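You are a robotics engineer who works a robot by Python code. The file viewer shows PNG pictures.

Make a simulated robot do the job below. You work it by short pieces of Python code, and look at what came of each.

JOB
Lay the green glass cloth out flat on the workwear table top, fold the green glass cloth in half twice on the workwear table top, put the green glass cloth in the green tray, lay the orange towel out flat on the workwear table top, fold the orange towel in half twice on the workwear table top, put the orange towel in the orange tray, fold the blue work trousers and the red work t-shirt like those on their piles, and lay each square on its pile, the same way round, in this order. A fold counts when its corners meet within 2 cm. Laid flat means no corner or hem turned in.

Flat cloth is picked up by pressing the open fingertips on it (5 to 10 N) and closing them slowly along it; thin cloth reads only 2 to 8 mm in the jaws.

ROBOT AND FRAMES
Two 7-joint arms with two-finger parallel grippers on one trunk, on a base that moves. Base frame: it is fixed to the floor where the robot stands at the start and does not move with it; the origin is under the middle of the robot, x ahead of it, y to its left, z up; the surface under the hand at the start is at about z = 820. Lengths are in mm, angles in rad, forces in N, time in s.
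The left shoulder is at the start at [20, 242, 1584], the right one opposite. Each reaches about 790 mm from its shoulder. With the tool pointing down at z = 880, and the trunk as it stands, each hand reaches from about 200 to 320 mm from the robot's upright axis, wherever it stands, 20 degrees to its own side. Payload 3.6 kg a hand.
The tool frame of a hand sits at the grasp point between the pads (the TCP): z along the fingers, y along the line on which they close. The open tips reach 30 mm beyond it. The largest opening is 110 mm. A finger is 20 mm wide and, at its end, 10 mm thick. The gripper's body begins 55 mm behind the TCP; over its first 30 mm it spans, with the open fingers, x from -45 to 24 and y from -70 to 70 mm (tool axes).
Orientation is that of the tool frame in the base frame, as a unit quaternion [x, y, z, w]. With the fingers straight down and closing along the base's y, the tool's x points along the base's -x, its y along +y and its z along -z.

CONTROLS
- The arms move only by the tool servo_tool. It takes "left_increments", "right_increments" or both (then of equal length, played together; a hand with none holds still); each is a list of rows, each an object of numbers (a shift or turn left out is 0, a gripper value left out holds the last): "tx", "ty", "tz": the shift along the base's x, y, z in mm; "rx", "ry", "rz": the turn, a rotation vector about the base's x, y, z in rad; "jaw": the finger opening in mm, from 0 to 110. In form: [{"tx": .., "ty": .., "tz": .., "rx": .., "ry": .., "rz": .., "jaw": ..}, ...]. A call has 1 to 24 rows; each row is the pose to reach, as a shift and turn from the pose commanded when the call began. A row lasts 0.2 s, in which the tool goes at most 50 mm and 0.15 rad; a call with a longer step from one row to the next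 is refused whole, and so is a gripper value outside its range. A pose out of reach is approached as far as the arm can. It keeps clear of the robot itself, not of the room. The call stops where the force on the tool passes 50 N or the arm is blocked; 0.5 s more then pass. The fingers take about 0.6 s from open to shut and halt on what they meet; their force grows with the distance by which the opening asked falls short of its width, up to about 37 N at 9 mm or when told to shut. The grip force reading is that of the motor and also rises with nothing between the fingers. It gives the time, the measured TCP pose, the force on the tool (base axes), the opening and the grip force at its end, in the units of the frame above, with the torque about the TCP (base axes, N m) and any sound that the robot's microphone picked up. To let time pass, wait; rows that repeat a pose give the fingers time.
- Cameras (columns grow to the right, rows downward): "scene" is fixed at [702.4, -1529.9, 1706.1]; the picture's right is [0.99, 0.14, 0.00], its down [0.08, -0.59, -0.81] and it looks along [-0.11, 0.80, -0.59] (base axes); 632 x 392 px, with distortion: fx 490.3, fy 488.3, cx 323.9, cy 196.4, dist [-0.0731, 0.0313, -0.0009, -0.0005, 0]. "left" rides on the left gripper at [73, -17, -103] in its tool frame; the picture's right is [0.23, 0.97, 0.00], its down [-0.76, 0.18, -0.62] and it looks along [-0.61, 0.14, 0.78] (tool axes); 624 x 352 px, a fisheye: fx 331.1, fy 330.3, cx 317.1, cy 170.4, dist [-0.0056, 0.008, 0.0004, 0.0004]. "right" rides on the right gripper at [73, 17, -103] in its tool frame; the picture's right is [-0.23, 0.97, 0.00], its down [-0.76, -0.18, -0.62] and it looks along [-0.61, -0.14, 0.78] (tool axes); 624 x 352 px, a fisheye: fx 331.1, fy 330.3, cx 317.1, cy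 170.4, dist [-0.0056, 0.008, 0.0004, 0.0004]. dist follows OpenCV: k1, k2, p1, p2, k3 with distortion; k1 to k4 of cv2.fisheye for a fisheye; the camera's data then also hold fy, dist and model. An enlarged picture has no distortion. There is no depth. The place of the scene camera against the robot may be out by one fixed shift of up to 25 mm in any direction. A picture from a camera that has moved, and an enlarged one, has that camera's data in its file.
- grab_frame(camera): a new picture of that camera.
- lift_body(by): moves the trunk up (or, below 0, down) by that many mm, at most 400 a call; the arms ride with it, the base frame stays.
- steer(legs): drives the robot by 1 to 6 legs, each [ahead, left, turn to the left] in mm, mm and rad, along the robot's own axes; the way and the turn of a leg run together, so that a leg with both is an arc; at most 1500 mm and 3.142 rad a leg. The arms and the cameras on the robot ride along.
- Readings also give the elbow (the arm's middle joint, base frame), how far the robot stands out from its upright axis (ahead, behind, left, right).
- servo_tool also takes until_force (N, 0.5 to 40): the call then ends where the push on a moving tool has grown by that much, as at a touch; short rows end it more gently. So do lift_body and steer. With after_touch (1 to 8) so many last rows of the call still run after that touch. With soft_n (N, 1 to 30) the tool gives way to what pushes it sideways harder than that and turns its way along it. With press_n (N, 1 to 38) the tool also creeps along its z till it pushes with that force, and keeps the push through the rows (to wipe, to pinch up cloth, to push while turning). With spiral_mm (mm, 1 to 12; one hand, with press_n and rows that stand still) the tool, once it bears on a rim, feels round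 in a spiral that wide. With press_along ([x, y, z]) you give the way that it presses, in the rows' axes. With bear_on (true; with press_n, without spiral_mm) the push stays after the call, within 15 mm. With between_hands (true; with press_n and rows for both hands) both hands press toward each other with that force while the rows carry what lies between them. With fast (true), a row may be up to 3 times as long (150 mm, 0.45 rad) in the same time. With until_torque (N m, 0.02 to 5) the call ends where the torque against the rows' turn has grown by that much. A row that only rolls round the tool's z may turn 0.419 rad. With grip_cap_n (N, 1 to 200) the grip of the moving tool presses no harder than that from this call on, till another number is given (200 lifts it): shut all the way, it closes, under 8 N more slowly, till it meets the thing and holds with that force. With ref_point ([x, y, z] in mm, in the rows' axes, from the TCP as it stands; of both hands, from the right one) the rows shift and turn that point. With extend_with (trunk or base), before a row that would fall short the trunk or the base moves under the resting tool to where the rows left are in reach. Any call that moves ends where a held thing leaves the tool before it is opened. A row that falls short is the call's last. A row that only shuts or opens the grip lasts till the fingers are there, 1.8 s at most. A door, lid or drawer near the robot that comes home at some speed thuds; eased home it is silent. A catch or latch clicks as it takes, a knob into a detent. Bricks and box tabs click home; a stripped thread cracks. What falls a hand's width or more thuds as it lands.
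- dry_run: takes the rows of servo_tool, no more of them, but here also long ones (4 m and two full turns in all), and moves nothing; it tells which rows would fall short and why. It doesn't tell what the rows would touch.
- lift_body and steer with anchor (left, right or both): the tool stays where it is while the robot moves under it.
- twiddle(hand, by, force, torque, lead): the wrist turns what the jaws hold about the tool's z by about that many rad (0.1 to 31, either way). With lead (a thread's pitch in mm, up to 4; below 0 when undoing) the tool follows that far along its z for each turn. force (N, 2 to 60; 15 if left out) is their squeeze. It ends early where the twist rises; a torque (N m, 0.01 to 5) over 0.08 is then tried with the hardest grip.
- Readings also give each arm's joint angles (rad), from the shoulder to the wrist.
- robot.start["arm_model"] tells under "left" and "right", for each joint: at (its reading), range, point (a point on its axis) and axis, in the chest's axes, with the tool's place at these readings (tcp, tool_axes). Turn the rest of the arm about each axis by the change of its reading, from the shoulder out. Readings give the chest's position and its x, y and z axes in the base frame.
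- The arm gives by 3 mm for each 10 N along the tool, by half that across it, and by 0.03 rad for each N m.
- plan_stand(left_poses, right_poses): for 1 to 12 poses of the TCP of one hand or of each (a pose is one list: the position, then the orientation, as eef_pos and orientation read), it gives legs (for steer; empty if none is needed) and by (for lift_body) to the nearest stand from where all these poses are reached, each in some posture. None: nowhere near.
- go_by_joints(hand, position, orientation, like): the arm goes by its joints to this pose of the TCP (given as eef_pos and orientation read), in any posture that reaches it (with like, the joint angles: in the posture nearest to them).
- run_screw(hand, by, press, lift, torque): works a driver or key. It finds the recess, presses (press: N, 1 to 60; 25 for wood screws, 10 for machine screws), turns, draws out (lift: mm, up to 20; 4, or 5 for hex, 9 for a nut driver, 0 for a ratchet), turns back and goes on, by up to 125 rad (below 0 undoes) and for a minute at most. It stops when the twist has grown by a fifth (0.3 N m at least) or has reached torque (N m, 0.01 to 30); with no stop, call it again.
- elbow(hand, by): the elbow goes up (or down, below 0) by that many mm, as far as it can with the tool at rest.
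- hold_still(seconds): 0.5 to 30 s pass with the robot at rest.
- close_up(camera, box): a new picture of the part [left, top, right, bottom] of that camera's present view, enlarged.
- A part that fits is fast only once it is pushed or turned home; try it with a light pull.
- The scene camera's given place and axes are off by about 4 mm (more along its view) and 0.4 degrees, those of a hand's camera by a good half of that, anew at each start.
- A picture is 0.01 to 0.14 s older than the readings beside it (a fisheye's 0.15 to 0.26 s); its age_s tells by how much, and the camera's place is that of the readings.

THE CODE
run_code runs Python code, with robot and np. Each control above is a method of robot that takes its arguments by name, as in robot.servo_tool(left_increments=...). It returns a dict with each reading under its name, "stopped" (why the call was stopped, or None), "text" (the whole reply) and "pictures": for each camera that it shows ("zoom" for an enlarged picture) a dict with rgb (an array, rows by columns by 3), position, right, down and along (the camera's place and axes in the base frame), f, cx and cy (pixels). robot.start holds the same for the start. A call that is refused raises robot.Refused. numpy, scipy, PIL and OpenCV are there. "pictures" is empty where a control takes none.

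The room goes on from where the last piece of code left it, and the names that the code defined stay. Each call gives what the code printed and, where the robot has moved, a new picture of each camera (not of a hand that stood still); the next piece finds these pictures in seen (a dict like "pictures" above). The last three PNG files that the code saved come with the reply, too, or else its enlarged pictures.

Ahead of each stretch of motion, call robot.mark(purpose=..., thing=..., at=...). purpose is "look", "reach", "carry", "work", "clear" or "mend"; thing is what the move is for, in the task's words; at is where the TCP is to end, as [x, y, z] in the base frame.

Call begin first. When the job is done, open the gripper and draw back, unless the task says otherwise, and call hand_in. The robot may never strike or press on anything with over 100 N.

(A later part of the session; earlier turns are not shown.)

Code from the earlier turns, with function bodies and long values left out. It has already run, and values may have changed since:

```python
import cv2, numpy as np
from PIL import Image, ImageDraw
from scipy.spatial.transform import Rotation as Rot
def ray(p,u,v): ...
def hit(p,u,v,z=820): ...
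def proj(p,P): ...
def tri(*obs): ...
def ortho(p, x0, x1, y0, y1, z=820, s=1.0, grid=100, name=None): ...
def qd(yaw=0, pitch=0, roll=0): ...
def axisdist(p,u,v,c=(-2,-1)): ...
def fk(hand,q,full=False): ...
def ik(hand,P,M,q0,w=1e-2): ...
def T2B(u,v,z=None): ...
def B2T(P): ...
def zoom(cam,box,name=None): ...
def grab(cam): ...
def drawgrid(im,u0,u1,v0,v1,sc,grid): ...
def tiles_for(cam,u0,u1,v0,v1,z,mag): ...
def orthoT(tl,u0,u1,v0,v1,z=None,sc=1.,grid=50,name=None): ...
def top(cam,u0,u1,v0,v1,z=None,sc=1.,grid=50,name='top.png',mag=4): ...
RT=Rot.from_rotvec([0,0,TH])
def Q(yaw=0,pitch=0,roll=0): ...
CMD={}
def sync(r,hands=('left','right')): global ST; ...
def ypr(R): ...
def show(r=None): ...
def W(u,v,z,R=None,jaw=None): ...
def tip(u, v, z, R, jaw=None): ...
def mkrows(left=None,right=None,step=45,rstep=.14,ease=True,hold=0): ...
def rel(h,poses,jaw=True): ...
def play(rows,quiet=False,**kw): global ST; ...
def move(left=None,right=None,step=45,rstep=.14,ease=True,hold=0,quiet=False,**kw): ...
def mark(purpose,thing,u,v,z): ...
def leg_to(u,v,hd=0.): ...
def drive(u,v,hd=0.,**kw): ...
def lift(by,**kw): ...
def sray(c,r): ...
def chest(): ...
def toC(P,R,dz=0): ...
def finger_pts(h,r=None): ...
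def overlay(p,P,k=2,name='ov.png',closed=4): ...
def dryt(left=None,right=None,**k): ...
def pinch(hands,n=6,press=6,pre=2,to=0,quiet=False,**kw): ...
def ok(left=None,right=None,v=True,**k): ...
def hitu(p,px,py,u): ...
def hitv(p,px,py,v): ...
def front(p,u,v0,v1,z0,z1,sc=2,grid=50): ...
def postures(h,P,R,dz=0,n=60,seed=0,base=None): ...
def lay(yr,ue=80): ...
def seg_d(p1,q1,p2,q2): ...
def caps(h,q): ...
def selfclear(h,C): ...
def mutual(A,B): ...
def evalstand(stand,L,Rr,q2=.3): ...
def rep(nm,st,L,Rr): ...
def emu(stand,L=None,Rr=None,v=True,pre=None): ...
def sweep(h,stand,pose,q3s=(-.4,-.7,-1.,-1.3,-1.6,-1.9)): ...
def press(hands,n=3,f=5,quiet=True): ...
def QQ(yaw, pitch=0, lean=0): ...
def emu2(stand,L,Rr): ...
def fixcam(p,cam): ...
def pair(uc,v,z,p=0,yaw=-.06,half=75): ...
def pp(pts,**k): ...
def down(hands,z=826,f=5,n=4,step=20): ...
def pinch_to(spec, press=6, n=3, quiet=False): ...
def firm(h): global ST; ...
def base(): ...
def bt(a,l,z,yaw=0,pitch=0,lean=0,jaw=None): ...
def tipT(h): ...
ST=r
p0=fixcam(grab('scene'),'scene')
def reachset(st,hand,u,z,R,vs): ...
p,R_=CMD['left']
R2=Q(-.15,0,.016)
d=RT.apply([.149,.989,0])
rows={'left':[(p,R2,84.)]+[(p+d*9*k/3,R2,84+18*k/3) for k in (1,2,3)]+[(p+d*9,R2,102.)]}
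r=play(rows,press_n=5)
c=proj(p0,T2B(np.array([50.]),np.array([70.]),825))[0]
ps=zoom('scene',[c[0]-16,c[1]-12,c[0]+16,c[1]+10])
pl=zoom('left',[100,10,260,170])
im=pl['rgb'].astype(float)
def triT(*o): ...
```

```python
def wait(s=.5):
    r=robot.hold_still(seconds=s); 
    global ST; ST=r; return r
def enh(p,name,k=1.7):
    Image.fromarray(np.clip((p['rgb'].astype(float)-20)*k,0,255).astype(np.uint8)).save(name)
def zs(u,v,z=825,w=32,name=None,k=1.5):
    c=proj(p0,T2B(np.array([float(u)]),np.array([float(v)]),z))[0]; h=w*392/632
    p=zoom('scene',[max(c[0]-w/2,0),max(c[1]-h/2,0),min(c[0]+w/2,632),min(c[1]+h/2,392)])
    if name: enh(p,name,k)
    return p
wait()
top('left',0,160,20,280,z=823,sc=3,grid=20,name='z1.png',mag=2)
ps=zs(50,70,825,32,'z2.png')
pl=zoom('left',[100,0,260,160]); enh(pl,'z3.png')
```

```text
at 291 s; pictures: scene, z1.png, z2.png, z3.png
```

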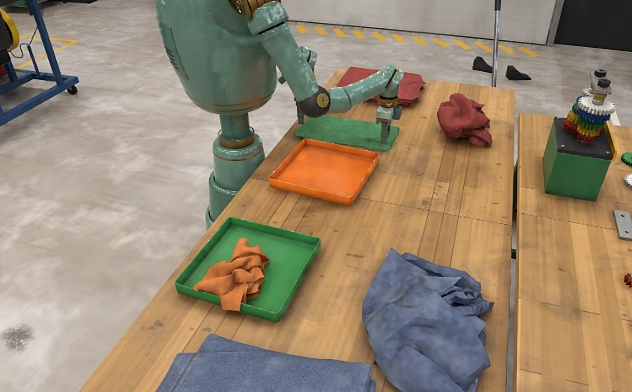

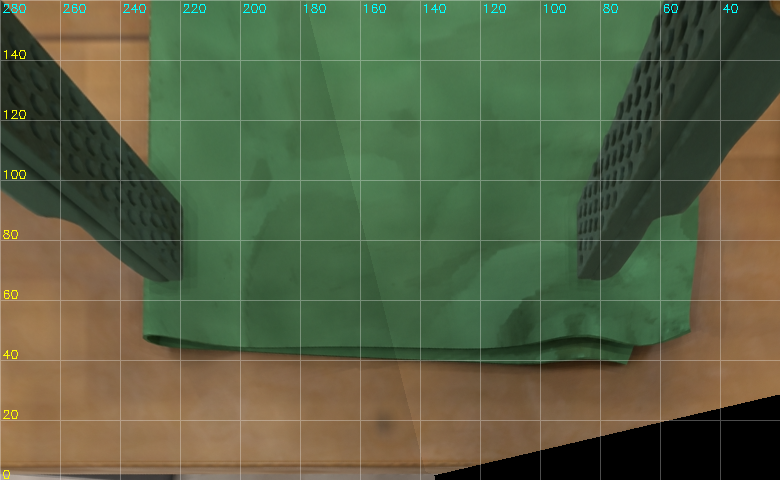

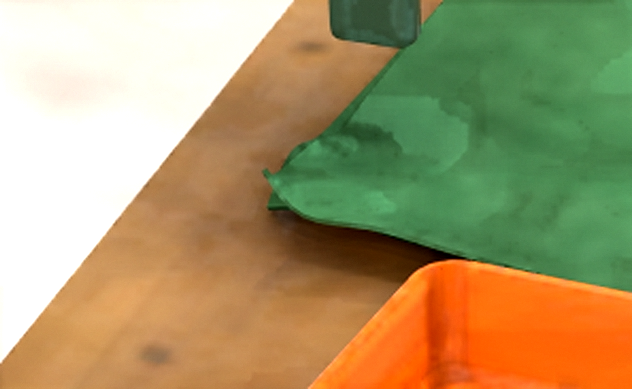

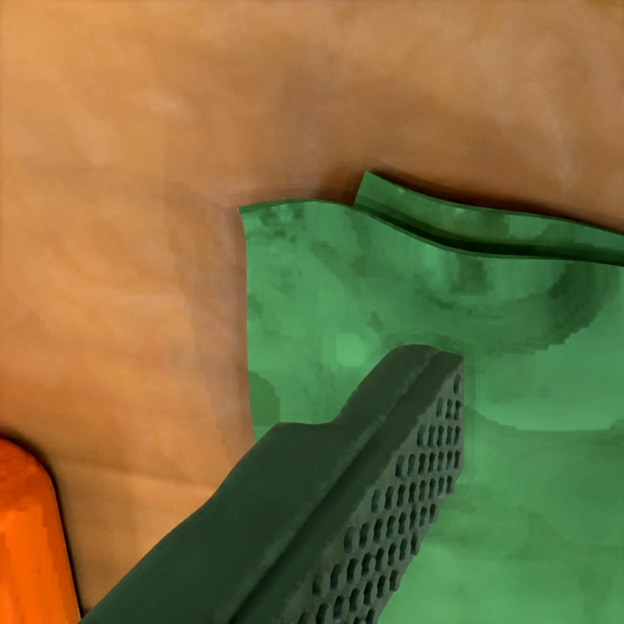

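```python
print('top',triT((ps,265,171),(pl,240,208)))
print('bot',triT((ps,268,209),(pl,367,171)))
```

```text
top (array([ 43.1,  57.2, 838.3]), array([1.1, 1.1]))
bot (array([ 38.2,  70. , 820.4]), array([1.3, 1.3]))
at 291 s; pictures: none, as the robot has not moved
```

```python
Rr=Q(0,0,.012)
mark('mend','green glass cloth',56,125,852)
L=[tip(57,90,850,Rr,92),tip(56,88,826,Rr,92),tip(56,100,824.5,Rr,92),tip(56,125,824.5,Rr,92)]
if ok(L,None):
    move(L,None,step=18,quiet=True)
    r=press(['left'],n=4,f=5,quiet=False)
    print(RT.inv().apply(r['left_wrist_torque']), r.get('left_mean force'))
    enh(zoom('left',[110,10,530,260]),'z1.png')
    top('left',0,160,20,280,z=823,sc=3,grid=20,name='z2.png',mag=2)
    ps=zs(50,70,825,32,'z3.png')
```

```text
L T [ 55.3 125.2 852.1] ypr [ 0.   -0.    0.02] F [ 1.  -0.5  4.4] w 92.0 gf 0.0 elb [-215.  222. 1077.]
R T [375.7  44.8 899.1] ypr [-0.   -0.01  0.  ] F [-0.4 -0.4 -0.6] w 23.5 gf 0.1 elb [ 212. -192. 1094.]
base [-126.1  -53.2] 0.799 chest z 1372.7 t 293.9 stopped None
  > left joints allow a turn about the tool's z of: [4.363, -1.396]
[0.17 0.02 0.01] [-0.45, -0.33, 3.72]
at 294 s; pictures: scene, left, z1.png, z2.png, z3.png
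```

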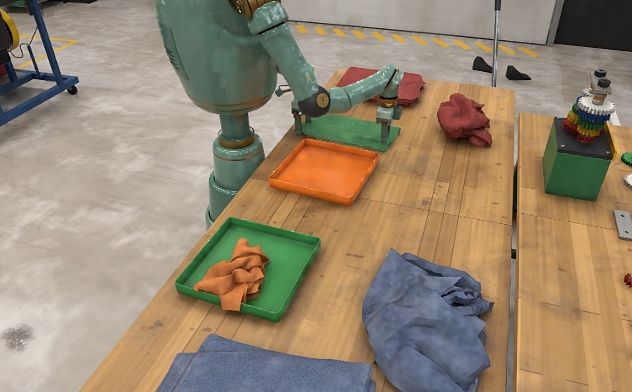

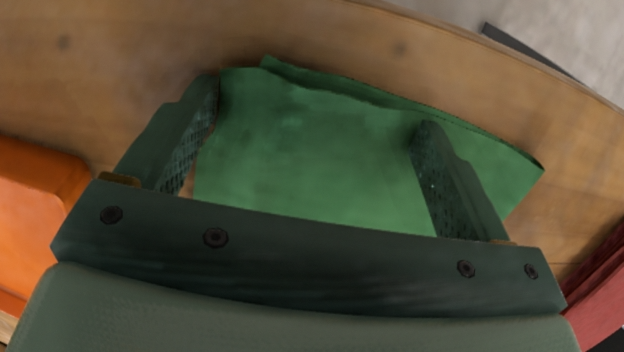

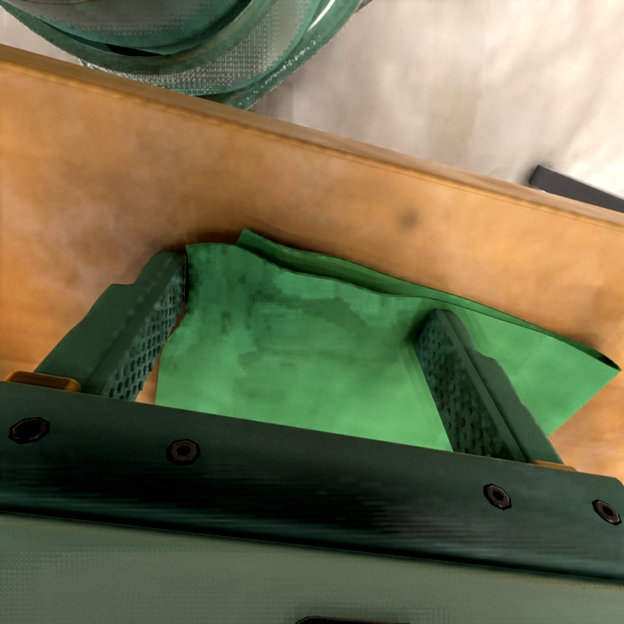

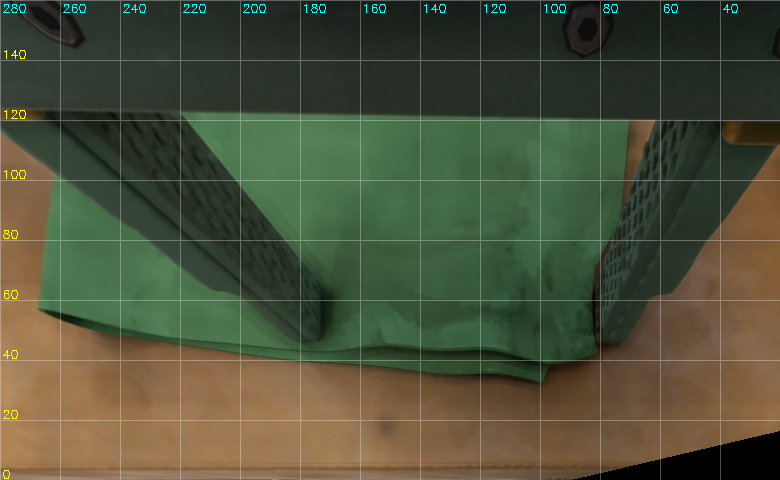

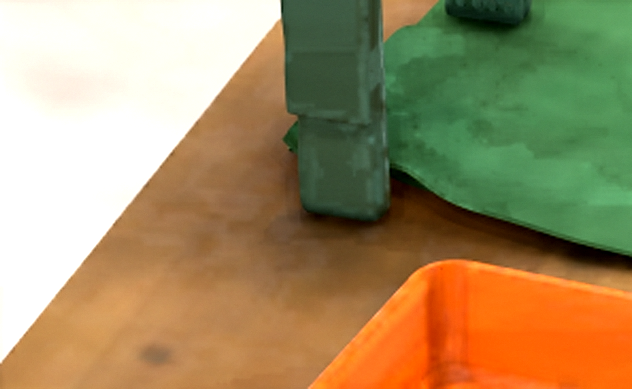

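```python
tp=tipT('left'); print(tp)
def tiprow(u,v,z,R,j): 
    w=tip(u,v,z,R,j); return (w[0],w[1],float(j))
u,v,z=tp
Rn=Q(0,0,-.024)
rows={'left':[tiprow(u,v,z+1.8,Rn,92)]+[tiprow(u,v+14.5*k/3,z+1.8-.1*k,Rn,92-29*k/3) for k in (1,2,3)]+[tiprow(u,v+14.5,z+1.5,Rn,63)]}
r=play(rows,press_n=4,quiet=True)
tp=tipT('left'); u,v,z=tp; print(tp)
rows={'left':[tiprow(u,v,z-1.4,Q(0,0,.02),63)]*4}
r=play(rows,press_n=5)
print(RT.inv().apply(r['left_wrist_torque']), r.get('left_mean force'))
enh(zoom('left',[110,10,530,260]),'z1.png')
top('left',0,160,20,280,z=823,sc=3,grid=20,name='z2.png',mag=2)
ps=zs(50,100,825,36,'z3.png')
```

```text
[ 55.17 125.87 822.11]
[ 55.98 141.79 822.21]
L T [ 55.9 140.5 852.5] ypr [-0.   -0.01  0.02] F [-0.5  0.4  4.3] w 63.5 gf 0.1 elb [-214.  231. 1078.]
R T [375.7  44.8 899.2] ypr [-0.   -0.01  0.  ] F [-0.4  0.1  0.3] w 23.5 gf 0.2 elb [ 212. -192. 1094.]
base [-126.1  -53.2] 0.799 chest z 1372.7 t 296.5 stopped None
  > left joints allow a turn about the tool's z of: [4.363, -1.396]
[-0.01 -0.    0.01] [-0.32, 0.05, 3.85]
at 297 s; pictures: scene, left, z1.png, z2.png, z3.png
```

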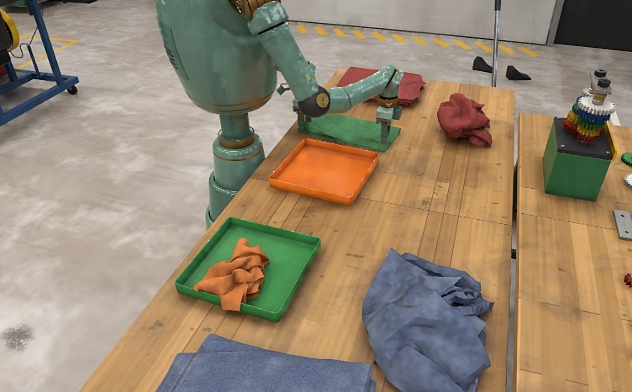

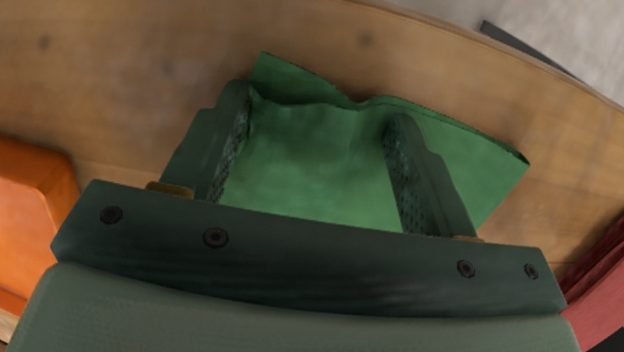

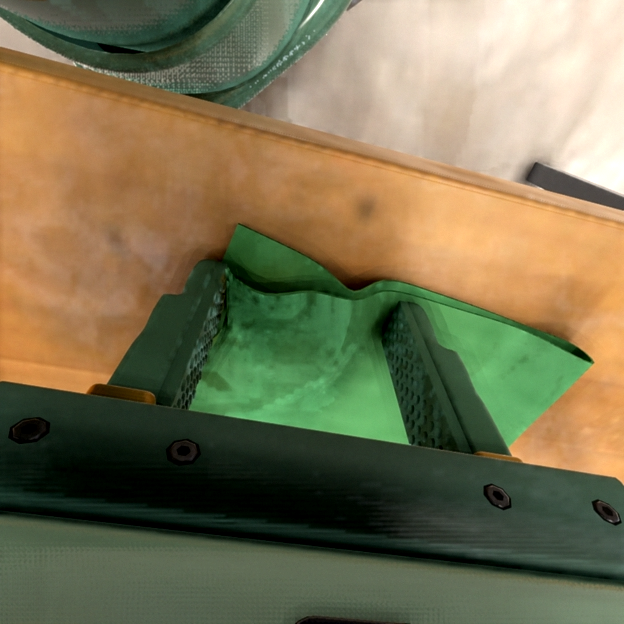

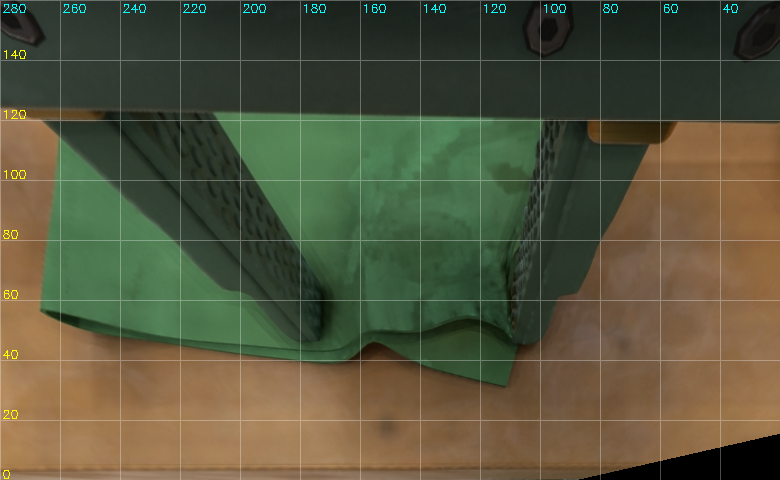

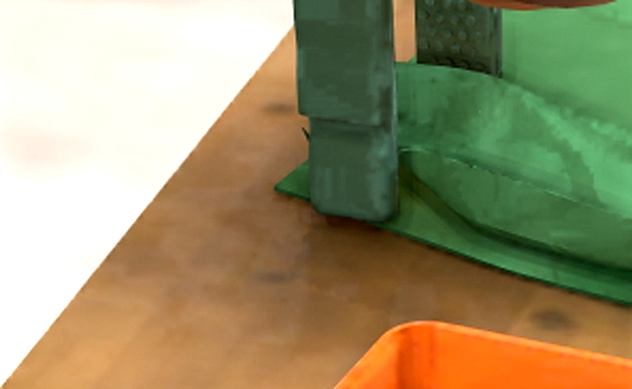

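```python
u,v,z=tipT('left'); Rn=Q(0,0,.022)
rows={'left':[tiprow(u,v+12*k/3,z,Rn,63.5+24*k/3) for k in (1,2,3)]+[tiprow(u,v+12,z,Rn,87.5)]*2}
r=play(rows,press_n=5)
print(RT.inv().apply(r['left_wrist_torque']), r.get('left_mean force'))
enh(zoom('left',[110,10,530,260]),'z1.png')
top('left',0,160,40,300,z=823,sc=3,grid=20,name='z2.png',mag=2)
ps=zs(50,100,825,36,'z3.png')
```

```text
L T [ 56.  149.9 851.3] ypr [0.   0.   0.01] F [-0.5 -1.5  6. ] w 87.3 gf 1.0 elb [-218.  234. 1080.]
R T [375.7  44.6 899.2] ypr [-0.   -0.01  0.  ] F [ 0.4 -0.2 -0.2] w 23.5 gf 0.0 elb [ 212. -192. 1094.]
base [-126.1  -53.3] 0.799 chest z 1372.7 t 297.7 stopped None
  > left joints allow a turn about the tool's z of: [4.363, -1.571]
[-0.24 -0.01 -0.02] [-0.55, -1.24, 5.95]
at 298 s; pictures: scene, left, z1.png, z2.png, z3.png
```

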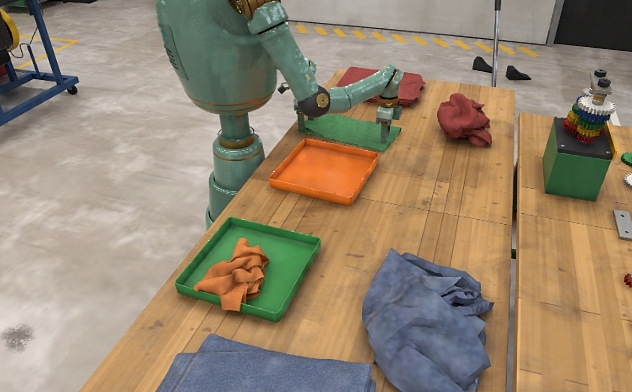

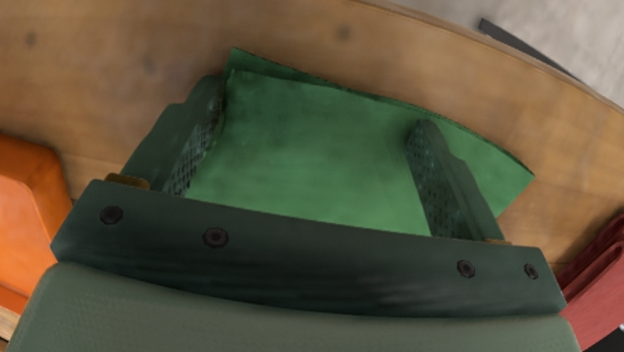

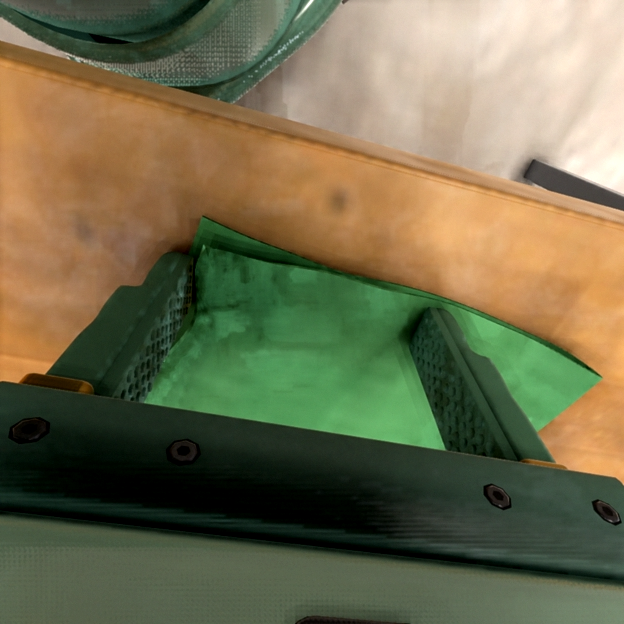

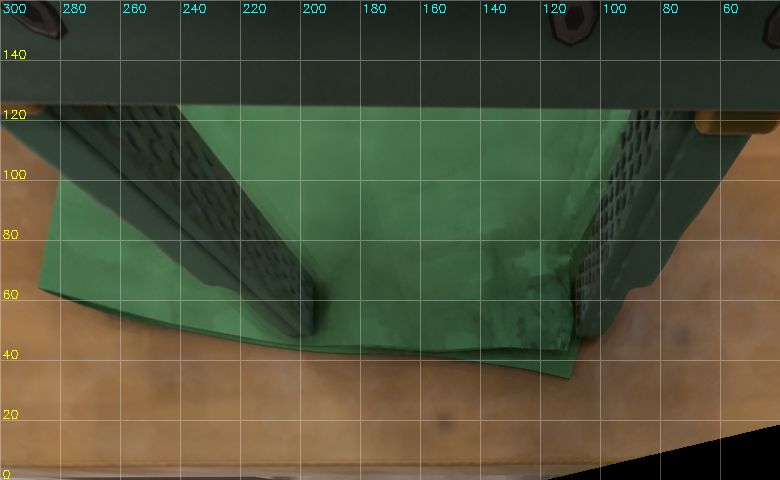

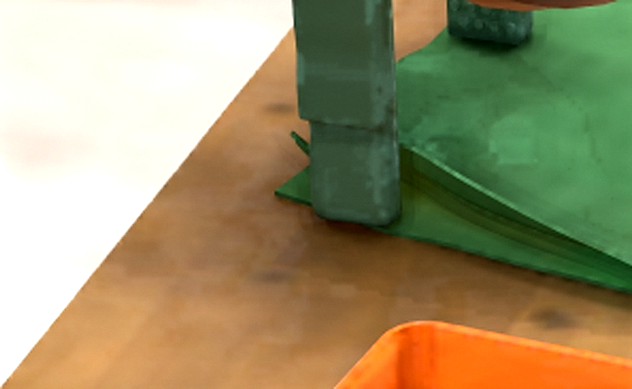

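```python
mark('work','green glass cloth',24,138,853)
L=[tip(56,149,846,Q(0),90),tip(85,182,848,Q(-.15),100),tip(97,189,826,Q(-.178),100)]
L2=[tip(24,138,823,Q(0),100)]
if ok(L+L2,None):
    move(L,None,step=25,quiet=True)
    r=press(['left'],n=4,f=4,quiet=False)
    print(RT.inv().apply(r['left_wrist_torque']), r.get('left_mean force'))
    top('scene',-40,460,-40,440,sc=2,name='z1.png')
    top('left',0,160,60,320,z=823,sc=3,grid=20,name='z2.png',mag=2)
    top('right',280,440,20,280,z=823,sc=3,grid=20,name='z3.png',mag=2);
```

```text
L T [ 97.  190.7 852.4] ypr [-0.18 -0.    0.  ] F [-0.3  0.6  3.2] w 100.4 gf 0.0 elb [-182.  251. 1098.]
R T [375.6  44.9 899.2] ypr [-0.   -0.01  0.  ] F [-0.   0.2 -0.1] w 23.5 gf 0.1 elb [ 212. -192. 1094.]
base [-126.1  -53.2] 0.799 chest z 1372.7 t 300.6 stopped None
  > left joints allow a turn about the tool's z of: [3.84, -1.745]
[-0.2   0.07 -0.03] [-0.37, -0.05, 1.56]
at 301 s; pictures: scene, left, z1.png, z2.png, z3.png
```

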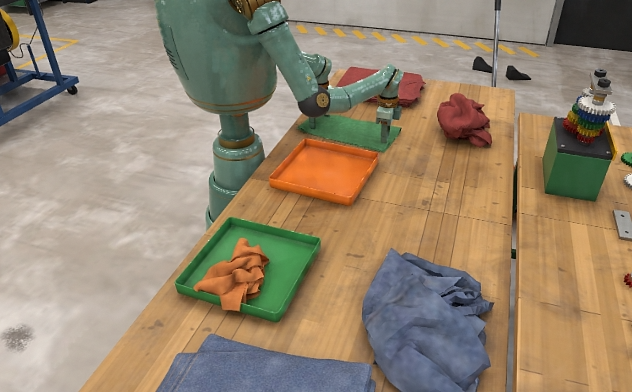

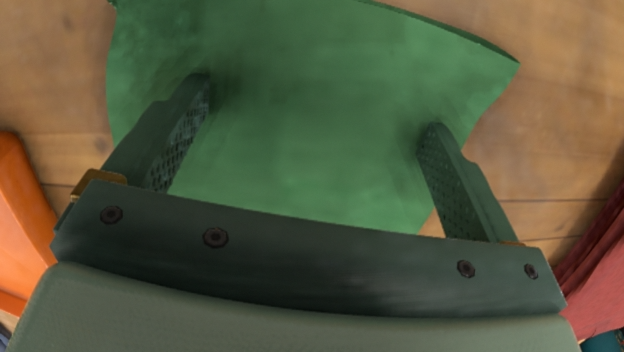

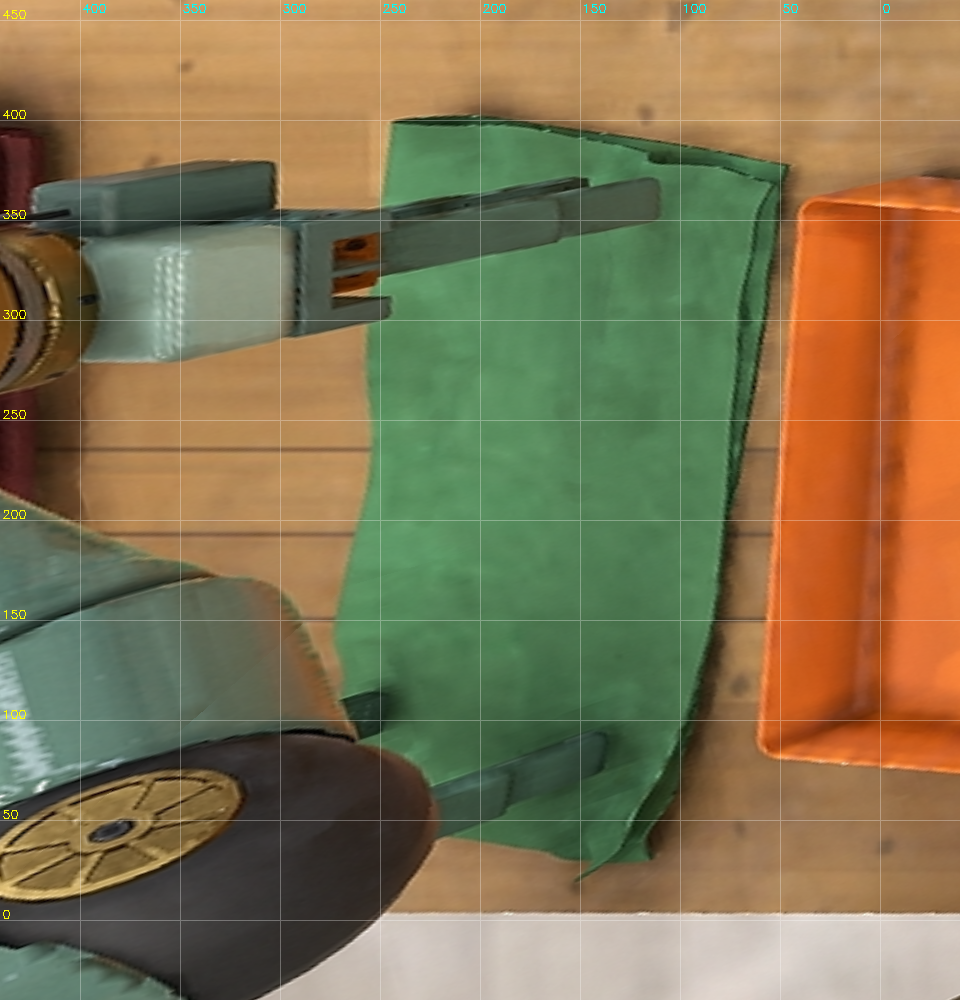

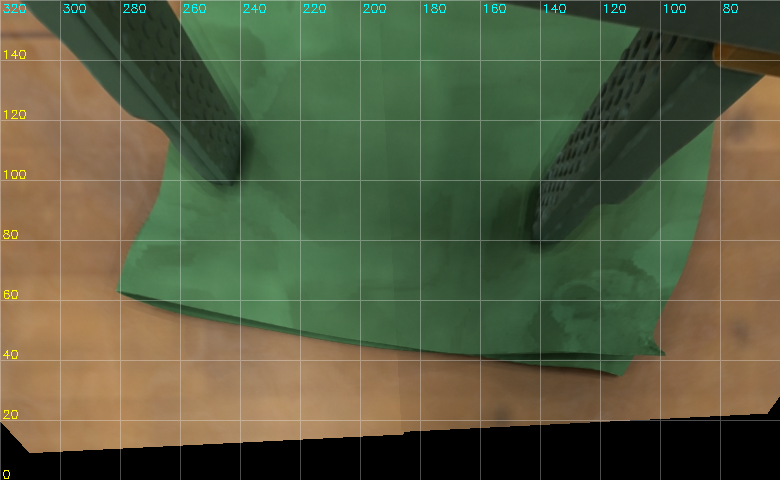

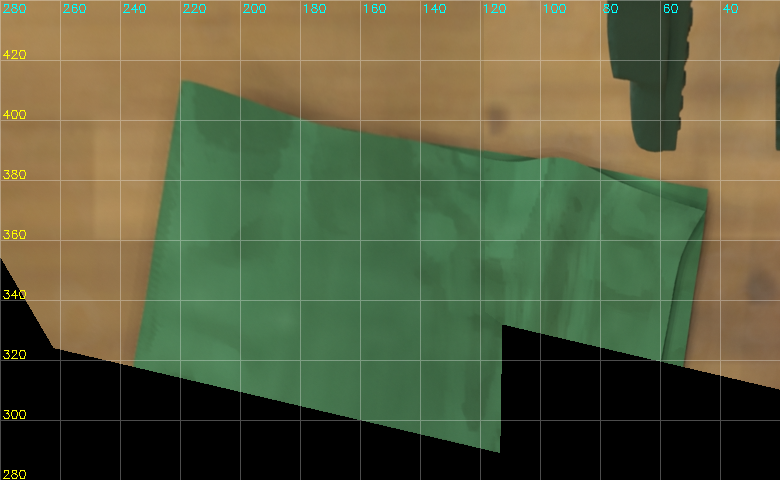

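```python
u,v,z=tipT('left')
r=play({'left':[tiprow(u,v,z-.3,Q(-.178,0,-.008),100)]*2},press_n=5,quiet=True)
print(RT.inv().apply(r['left_wrist_torque']), r['left_force'])
u,v,z=tipT('left')
rows={'left':[tiprow(u+(23-u)*s,v+(142-v)*s,z,Q(-.178*(1-s),0,-.008),100) for s in (.08,.22,.38,.54,.7,.84,.95,1,1)]}
r=play(rows,press_n=5)
print(RT.inv().apply(r['left_wrist_torque']), r['left_force'])
top('scene',-60,440,-40,440,sc=2,name='z1.png')
top('left',-60,100,20,280,z=823,sc=3,grid=20,name='z2.png',mag=2)
top('right',220,380,20,280,z=823,sc=3,grid=20,name='z3.png',mag=2);
```

```text
[ 0.08 -0.05 -0.03] [1.2, 1.0, 2.9]
L T [ 24.2 143.2 851.7] ypr [ 0. -0. -0.] F [1.4 1.3 3.9] w 100.5 gf 0.7 elb [-251.  235. 1073.]
R T [375.7  44.8 899.1] ypr [-0.   -0.01  0.  ] F [-0.5 -0.4 -1. ] w 23.5 gf 0.0 elb [ 212. -192. 1094.]
base [-126.1  -53.3] 0.799 chest z 1372.7 t 303.6 stopped None
  > left joints allow a turn about the tool's z of: [4.363, -1.745]
[ 0.14 -0.04  0.02] [1.6, 1.0, 3.9]
at 304 s; pictures: scene, left, z1.png, z2.png, z3.png
```

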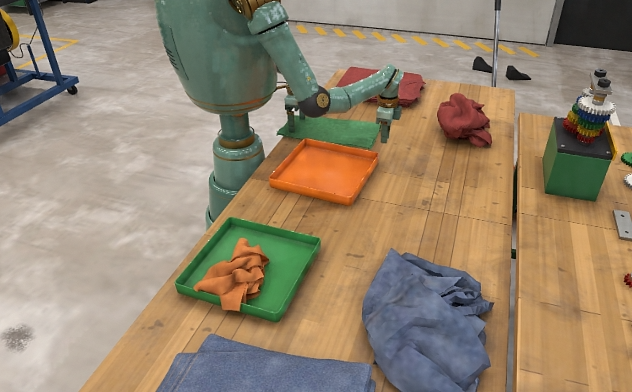

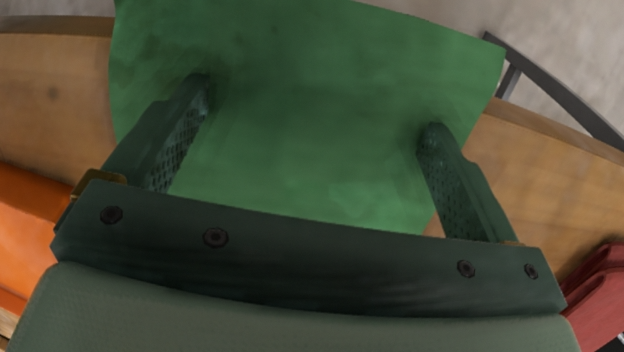

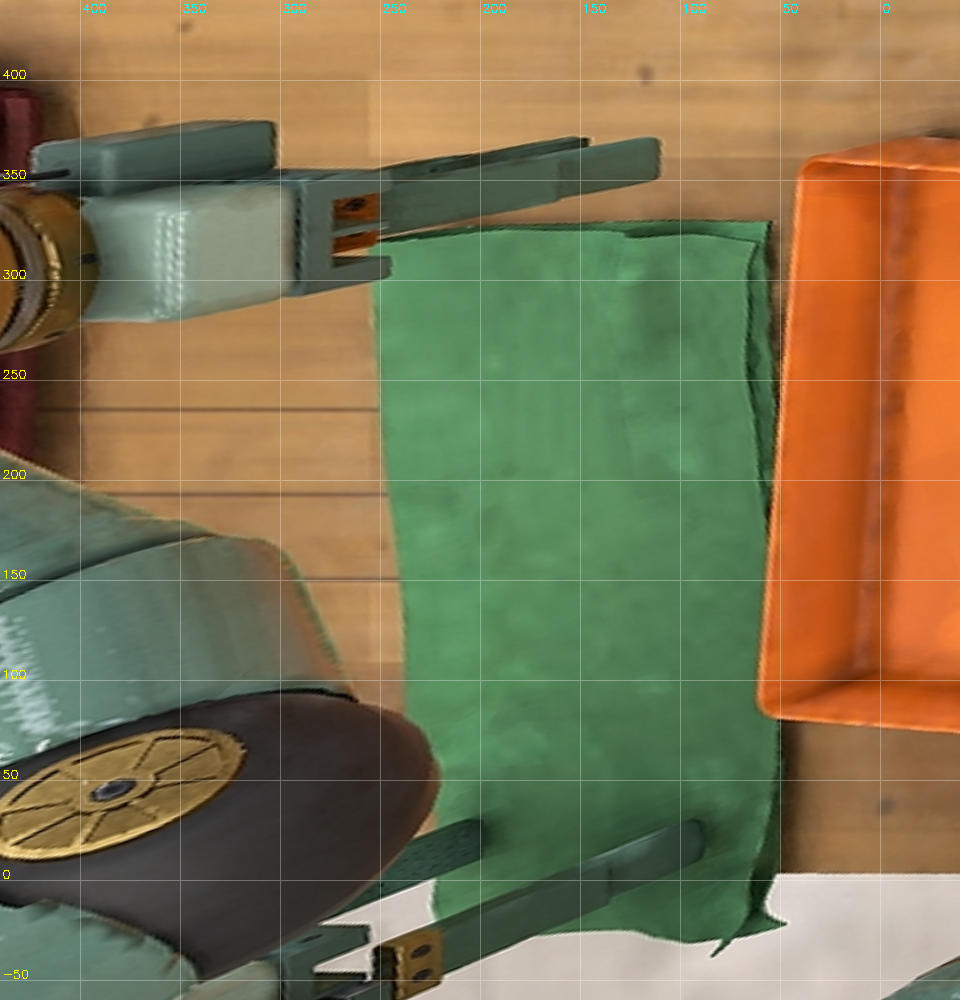

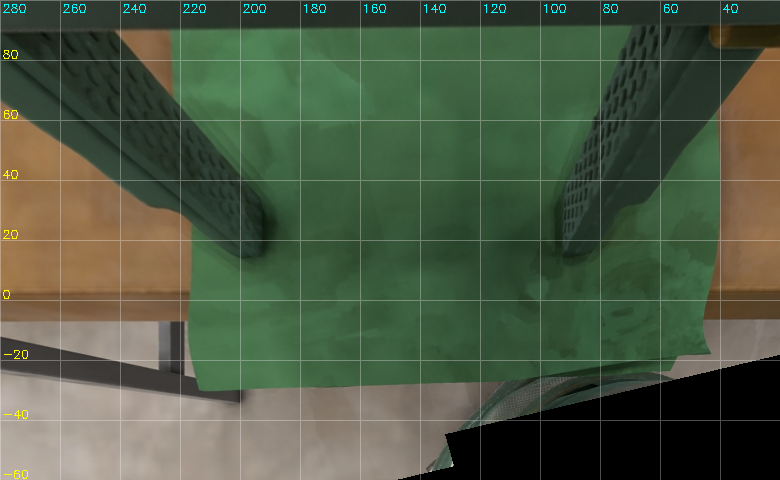

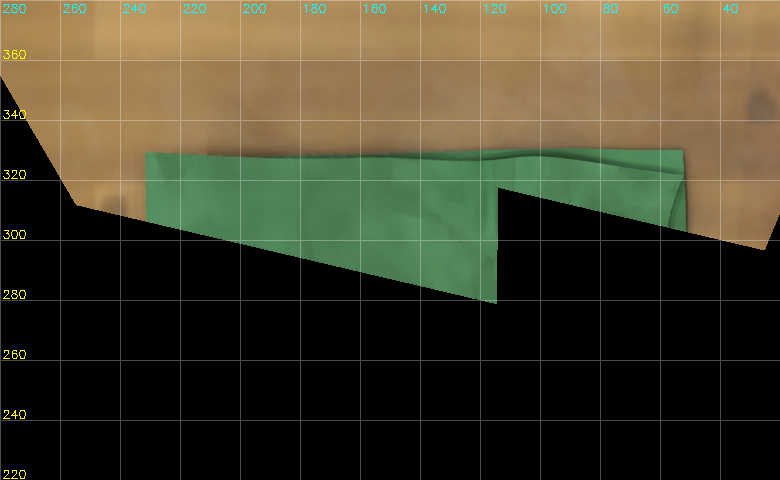

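```python
def QS(yaw,pitch=0,splay=0): return RT*Rot.from_rotvec([0,-pitch,0])*Rot.from_rotvec([splay,0,0])*qd(yaw)
print(RT.inv().apply(QS(1.57,1.1,-.35).apply([0,0,1])),RT.inv().apply(QS(1.57,1.1,-.35).apply([1,0,0])))
def two(u,z,p,vl,vr,s=.35,j=None): return tip(u,vl,z,QS(1.57,p,-s),j),tip(u,vr,z,QS(-1.57,p,s),j)
for bu in (-300,-350,-400,-450):
  for p in (.9,1.1):
    ws=[two(-20,900,p*.6,260,10),two(-40,835,p,203,66),two(-8,821,p,203,66),two(10,870,p*.8,203,66),two(70,915,p*.5,203,66)]
    print(p,end=' '); emu2((bu,135,0,1372),[w[0] for w in ws],[w[1] for w in ws])
```

```text
[ 0.84 -0.34 -0.43] [-0.31 -0.94  0.15]
0.9 (-300, 135, 0, 1372) every row is in reach;
1.1 (-300, 135, 0, 1372) every row is in reach;
0.9 (-350, 135, 0, 1372) every row is in reach;
1.1 (-350, 135, 0, 1372) every row is in reach;
0.9 (-400, 135, 0, 1372) every row is in reach;
1.1 (-400, 135, 0, 1372) every row is in reach;
0.9 (-450, 135, 0, 1372) every row is in reach;
1.1 (-450, 135, 0, 1372) every row is in reach;
at 304 s; pictures: scene
```

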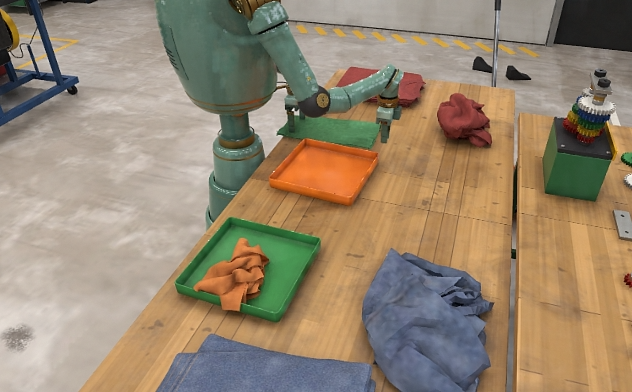

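```python
mark('reach','green glass cloth',-70,215,850)
u,v,z=tipT('left')
move([tip(u,v,875,Q(0),80)],[tip(350,45,895,Q(0),30)],step=30,quiet=True)
drive(-330,135,0)
a=two(-55,895,.55,225,15,j=50); b=two(-58,841,1.1,220,49,j=50)
L=[a[0],b[0]]; R=[a[1],b[1]]
if ok(L,R): move(L,R,hold=1)
```

```text
L T [-90.1 164.1 904.9] ypr [-0.79  0.   -0.  ] F [ 0.1  0.  -0.9] w 80.4 gf 0.0 elb [-217.  425. 1076.]
R T [  70.4 -135.9  923.2] ypr [-0.8   0.   -0.01] F [ 0.6  0.2 -0.3] w 30.7 gf 0.0 elb [-210. -199. 1089.]
base [-334.9  140.4] 0.007 chest z 1371.8 t 307.4 stopped None
L T [-83.6 230.9 854.3] ypr [ 1.26 -0.15 -1.12] F [ 0.6  0.2 -0.2] w 50.4 gf 0.1 elb [-460.  391. 1101.]
R T [-81.4  37.9 854. ] ypr [-1.25 -0.15  1.12] F [ 0.  -0.2 -0.9] w 49.9 gf 0.1 elb [-457. -127. 1102.]
base [-334.7  140.1] 0.009 chest z 1371.2 t 312.4 stopped None
  > left joints allow a turn about the tool's z of: [2.618, -2.793] | right joints allow a turn about the tool's z of: [2.793, -3.491]
at 312 s; pictures: scene, right, left
```

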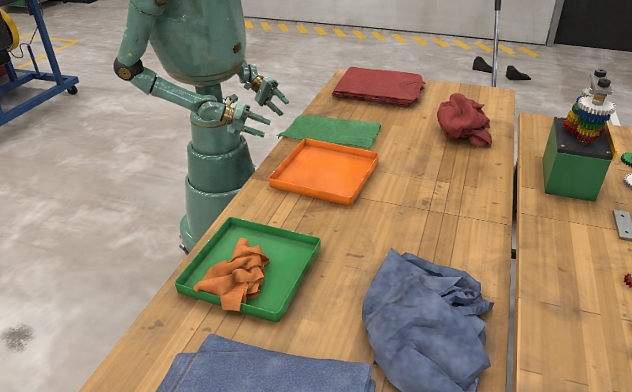

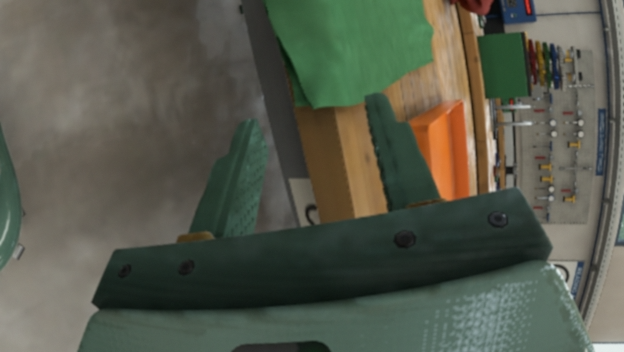

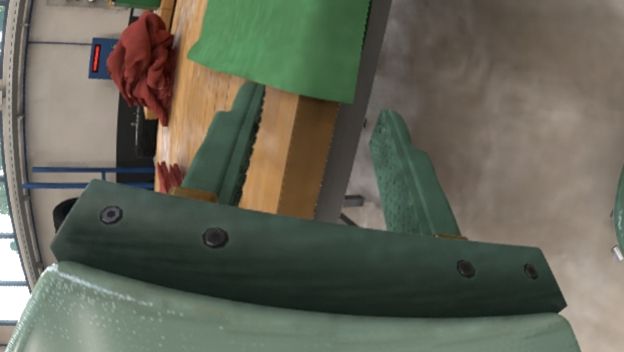

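```python
pl=zoom('left',[250,0,420,170]); enh(pl,'z1.png',1.4)
pr=zoom('right',[250,20,400,170]); enh(pr,'z2.png',1.6)
ps=zs(-15,130,822,60,'z3.png',1.2)
```

```text
at 312 s; pictures: z1.png, z2.png, z3.png
```

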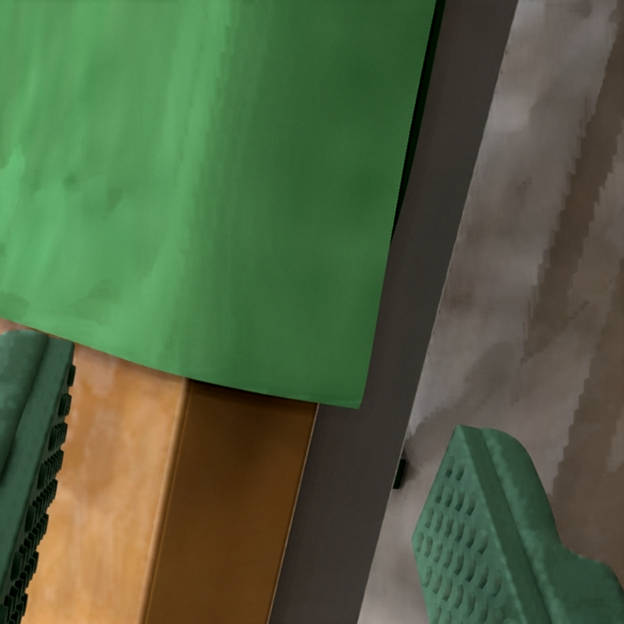

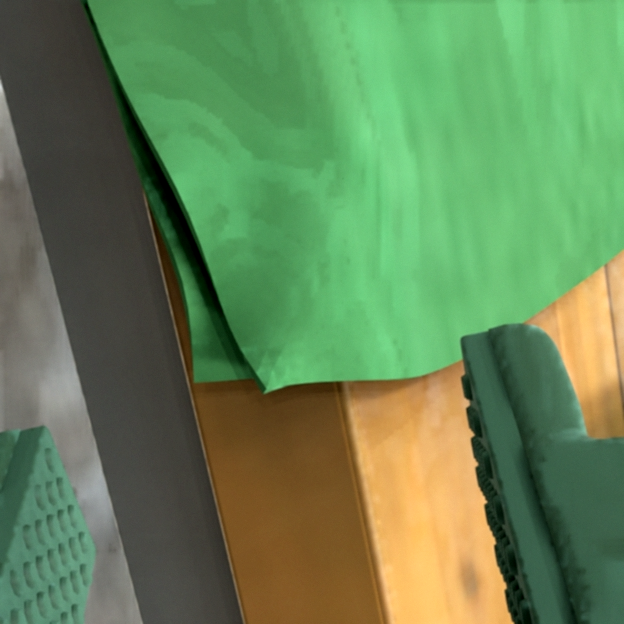

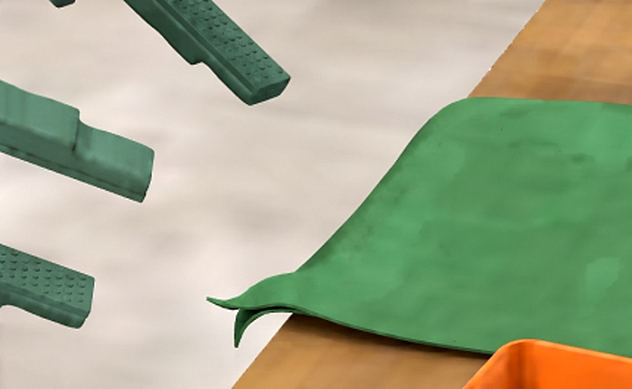

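```python
print('top',triT((ps,207,298),(pr,266,392)))
print('bot',triT((ps,236,347),(pr,195,383)))
for uu in (-8,-12,-16,-20,-24,-28): 
    X=hitu(pl,360,408,uu); print(X.round(1),np.hypot(X[0]-2,X[2]-822).round(1))
print(hitu(pl,187,378,1),hitu(pl,318,404,0),hitu(pr,342,382,1))
```

```text
top (array([-25.6,  48.1, 824.4]), array([0.4, 0.4]))
bot (array([-16.8,  49.8, 805.3]), array([0.3, 0.3]))
[ -8.  219.2 784.5] 38.8
[-12.  218.8 787.7] 37.0
[-16.  218.4 791. ] 35.9
[-20.  217.9 794.2] 35.4
[-24.  217.5 797.5] 35.8
[-28.  217.  800.7] 36.8
[  1.   219.8  820.04] [  0.   220.67 789.07] [  1.    44.32 822.57]
at 312 s; pictures: none, as the robot has not moved
```

```python
def low(u,z,w,p,vl,vr,s=.35,dul=0,dur=0):
    # lower pad's tip at (u,z), opening w
    uc,zc=u+w/2*np.cos(p),z+w/2*np.sin(p)
    return tip(uc+dul,vl,zc,QS(1.57,p,-s),w),tip(uc+dur,vr,zc,QS(-1.57,p,s),w)
mark('reach','green glass cloth',-33,211,835)
ws=[low(-48,780,70,1.1,212,56),low(-7,778,70,1.1,201,66),low(-7,786,66,1.1,201,66),low(-14,799,56,1.1,201,66),low(-17,812,46,1.1,201,66),low(-8,820,36,1.1,201,66,dur=1)]
L=[w[0] for w in ws]; R=[w[1] for w in ws]
if ok(L,R):
    move(L[:2],R[:2],step=20,quiet=True)
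    move(L[2:],R[2:],step=10,hold=1)
    pl=zoom('left',[240,10,420,190]); enh(pl,'z1.png',1.4)
    pr=zoom('right',[220,10,400,190]); enh(pr,'z2.png',1.6)
    ps=zs(-15,130,822,60,'z3.png',1.2)
```

```text
L T [-22.8 210.9 848.5] ypr [ 1.25 -0.16 -1.12] F [-0.5  0.   0.8] w 36.0 gf 0.1 elb [-411.  376. 1078.]
R T [-22.6  55.5 849.6] ypr [-1.25 -0.15  1.12] F [ 0.3 -0.4 -0.2] w 35.5 gf 0.0 elb [-414. -107. 1078.]
base [-334.7  140.1] 0.009 chest z 1371.2 t 315.7 stopped None
  > left joints allow a turn about the tool's z of: [6.283, -4.189] | right joints allow a turn about the tool's z of: [4.189, -6.283]
at 316 s; pictures: scene, right, left, z1.png, z2.png, z3.png
```

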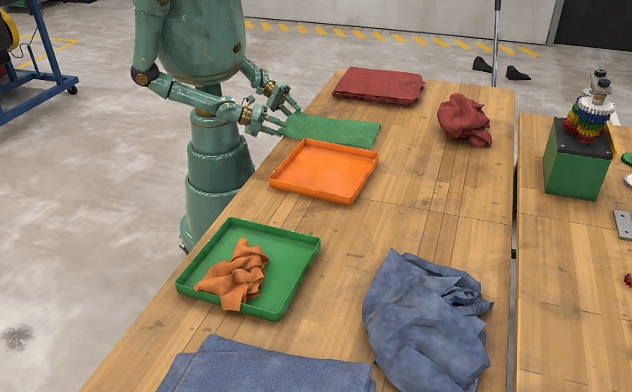

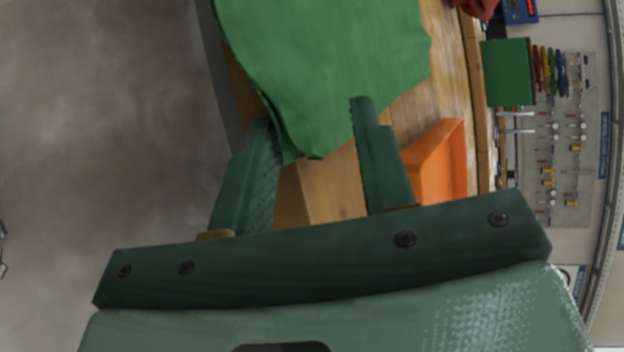

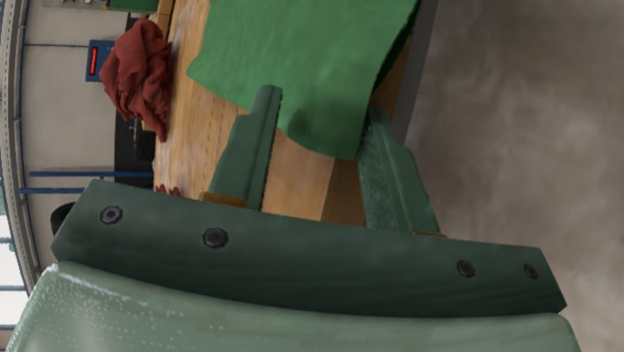

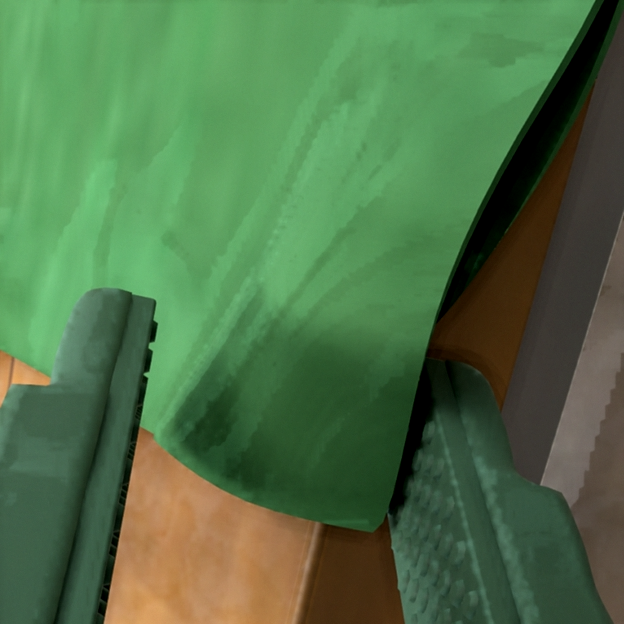

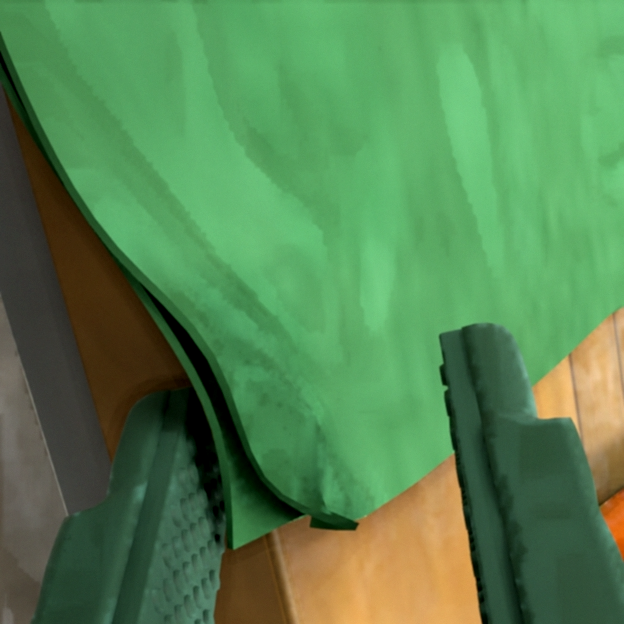

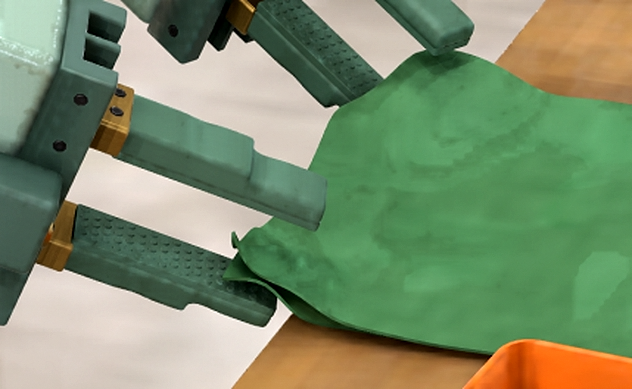

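```python
ws=[low(-13,820,22,1.1,201,66,dur=4),low(-16,821,8,1.1,201,66,dur=6),low(-16,821.5,0,1.1,201,66,dur=6)]
L=[w[0] for w in ws]; R=[w[1] for w in ws]
rows={'left':[(w[0],w[1],float(w[2])) for w in L]+[(L[-1][0],L[-1][1],0.)],'right':[(w[0],w[1],float(w[2])) for w in R]+[(R[-1][0],R[-1][1],0.)]}
play(rows)
pl=zoom('left',[240,10,420,190]); enh(pl,'z1.png',1.4)
pr=zoom('right',[220,10,400,190]); enh(pr,'z2.png',1.6)
ps=zs(-15,130,822,60,'z3.png',1.2)
```

```text
!! right off by 6.7 0.022
L T [-40.1 211.5 833. ] ypr [ 1.26 -0.16 -1.12] F [ 0.4  0.5 -0.1] w 12.5 gf 33.8 elb [-416.  369. 1082.]
R T [-30.8  56.  839.4] ypr [-1.25 -0.15  1.15] F [ 2.  -0.5 10.6] w 2.7 gf 32.4 elb [-410. -111. 1076.]
base [-334.7  140.1] 0.009 chest z 1371.2 t 317.4 stopped None
  > left joints allow a turn about the tool's z of: [1.571, -2.618] | right joints allow a turn about the tool's z of: [2.618, -2.793]
at 317 s; pictures: scene, right, left, z1.png, z2.png, z3.png
```

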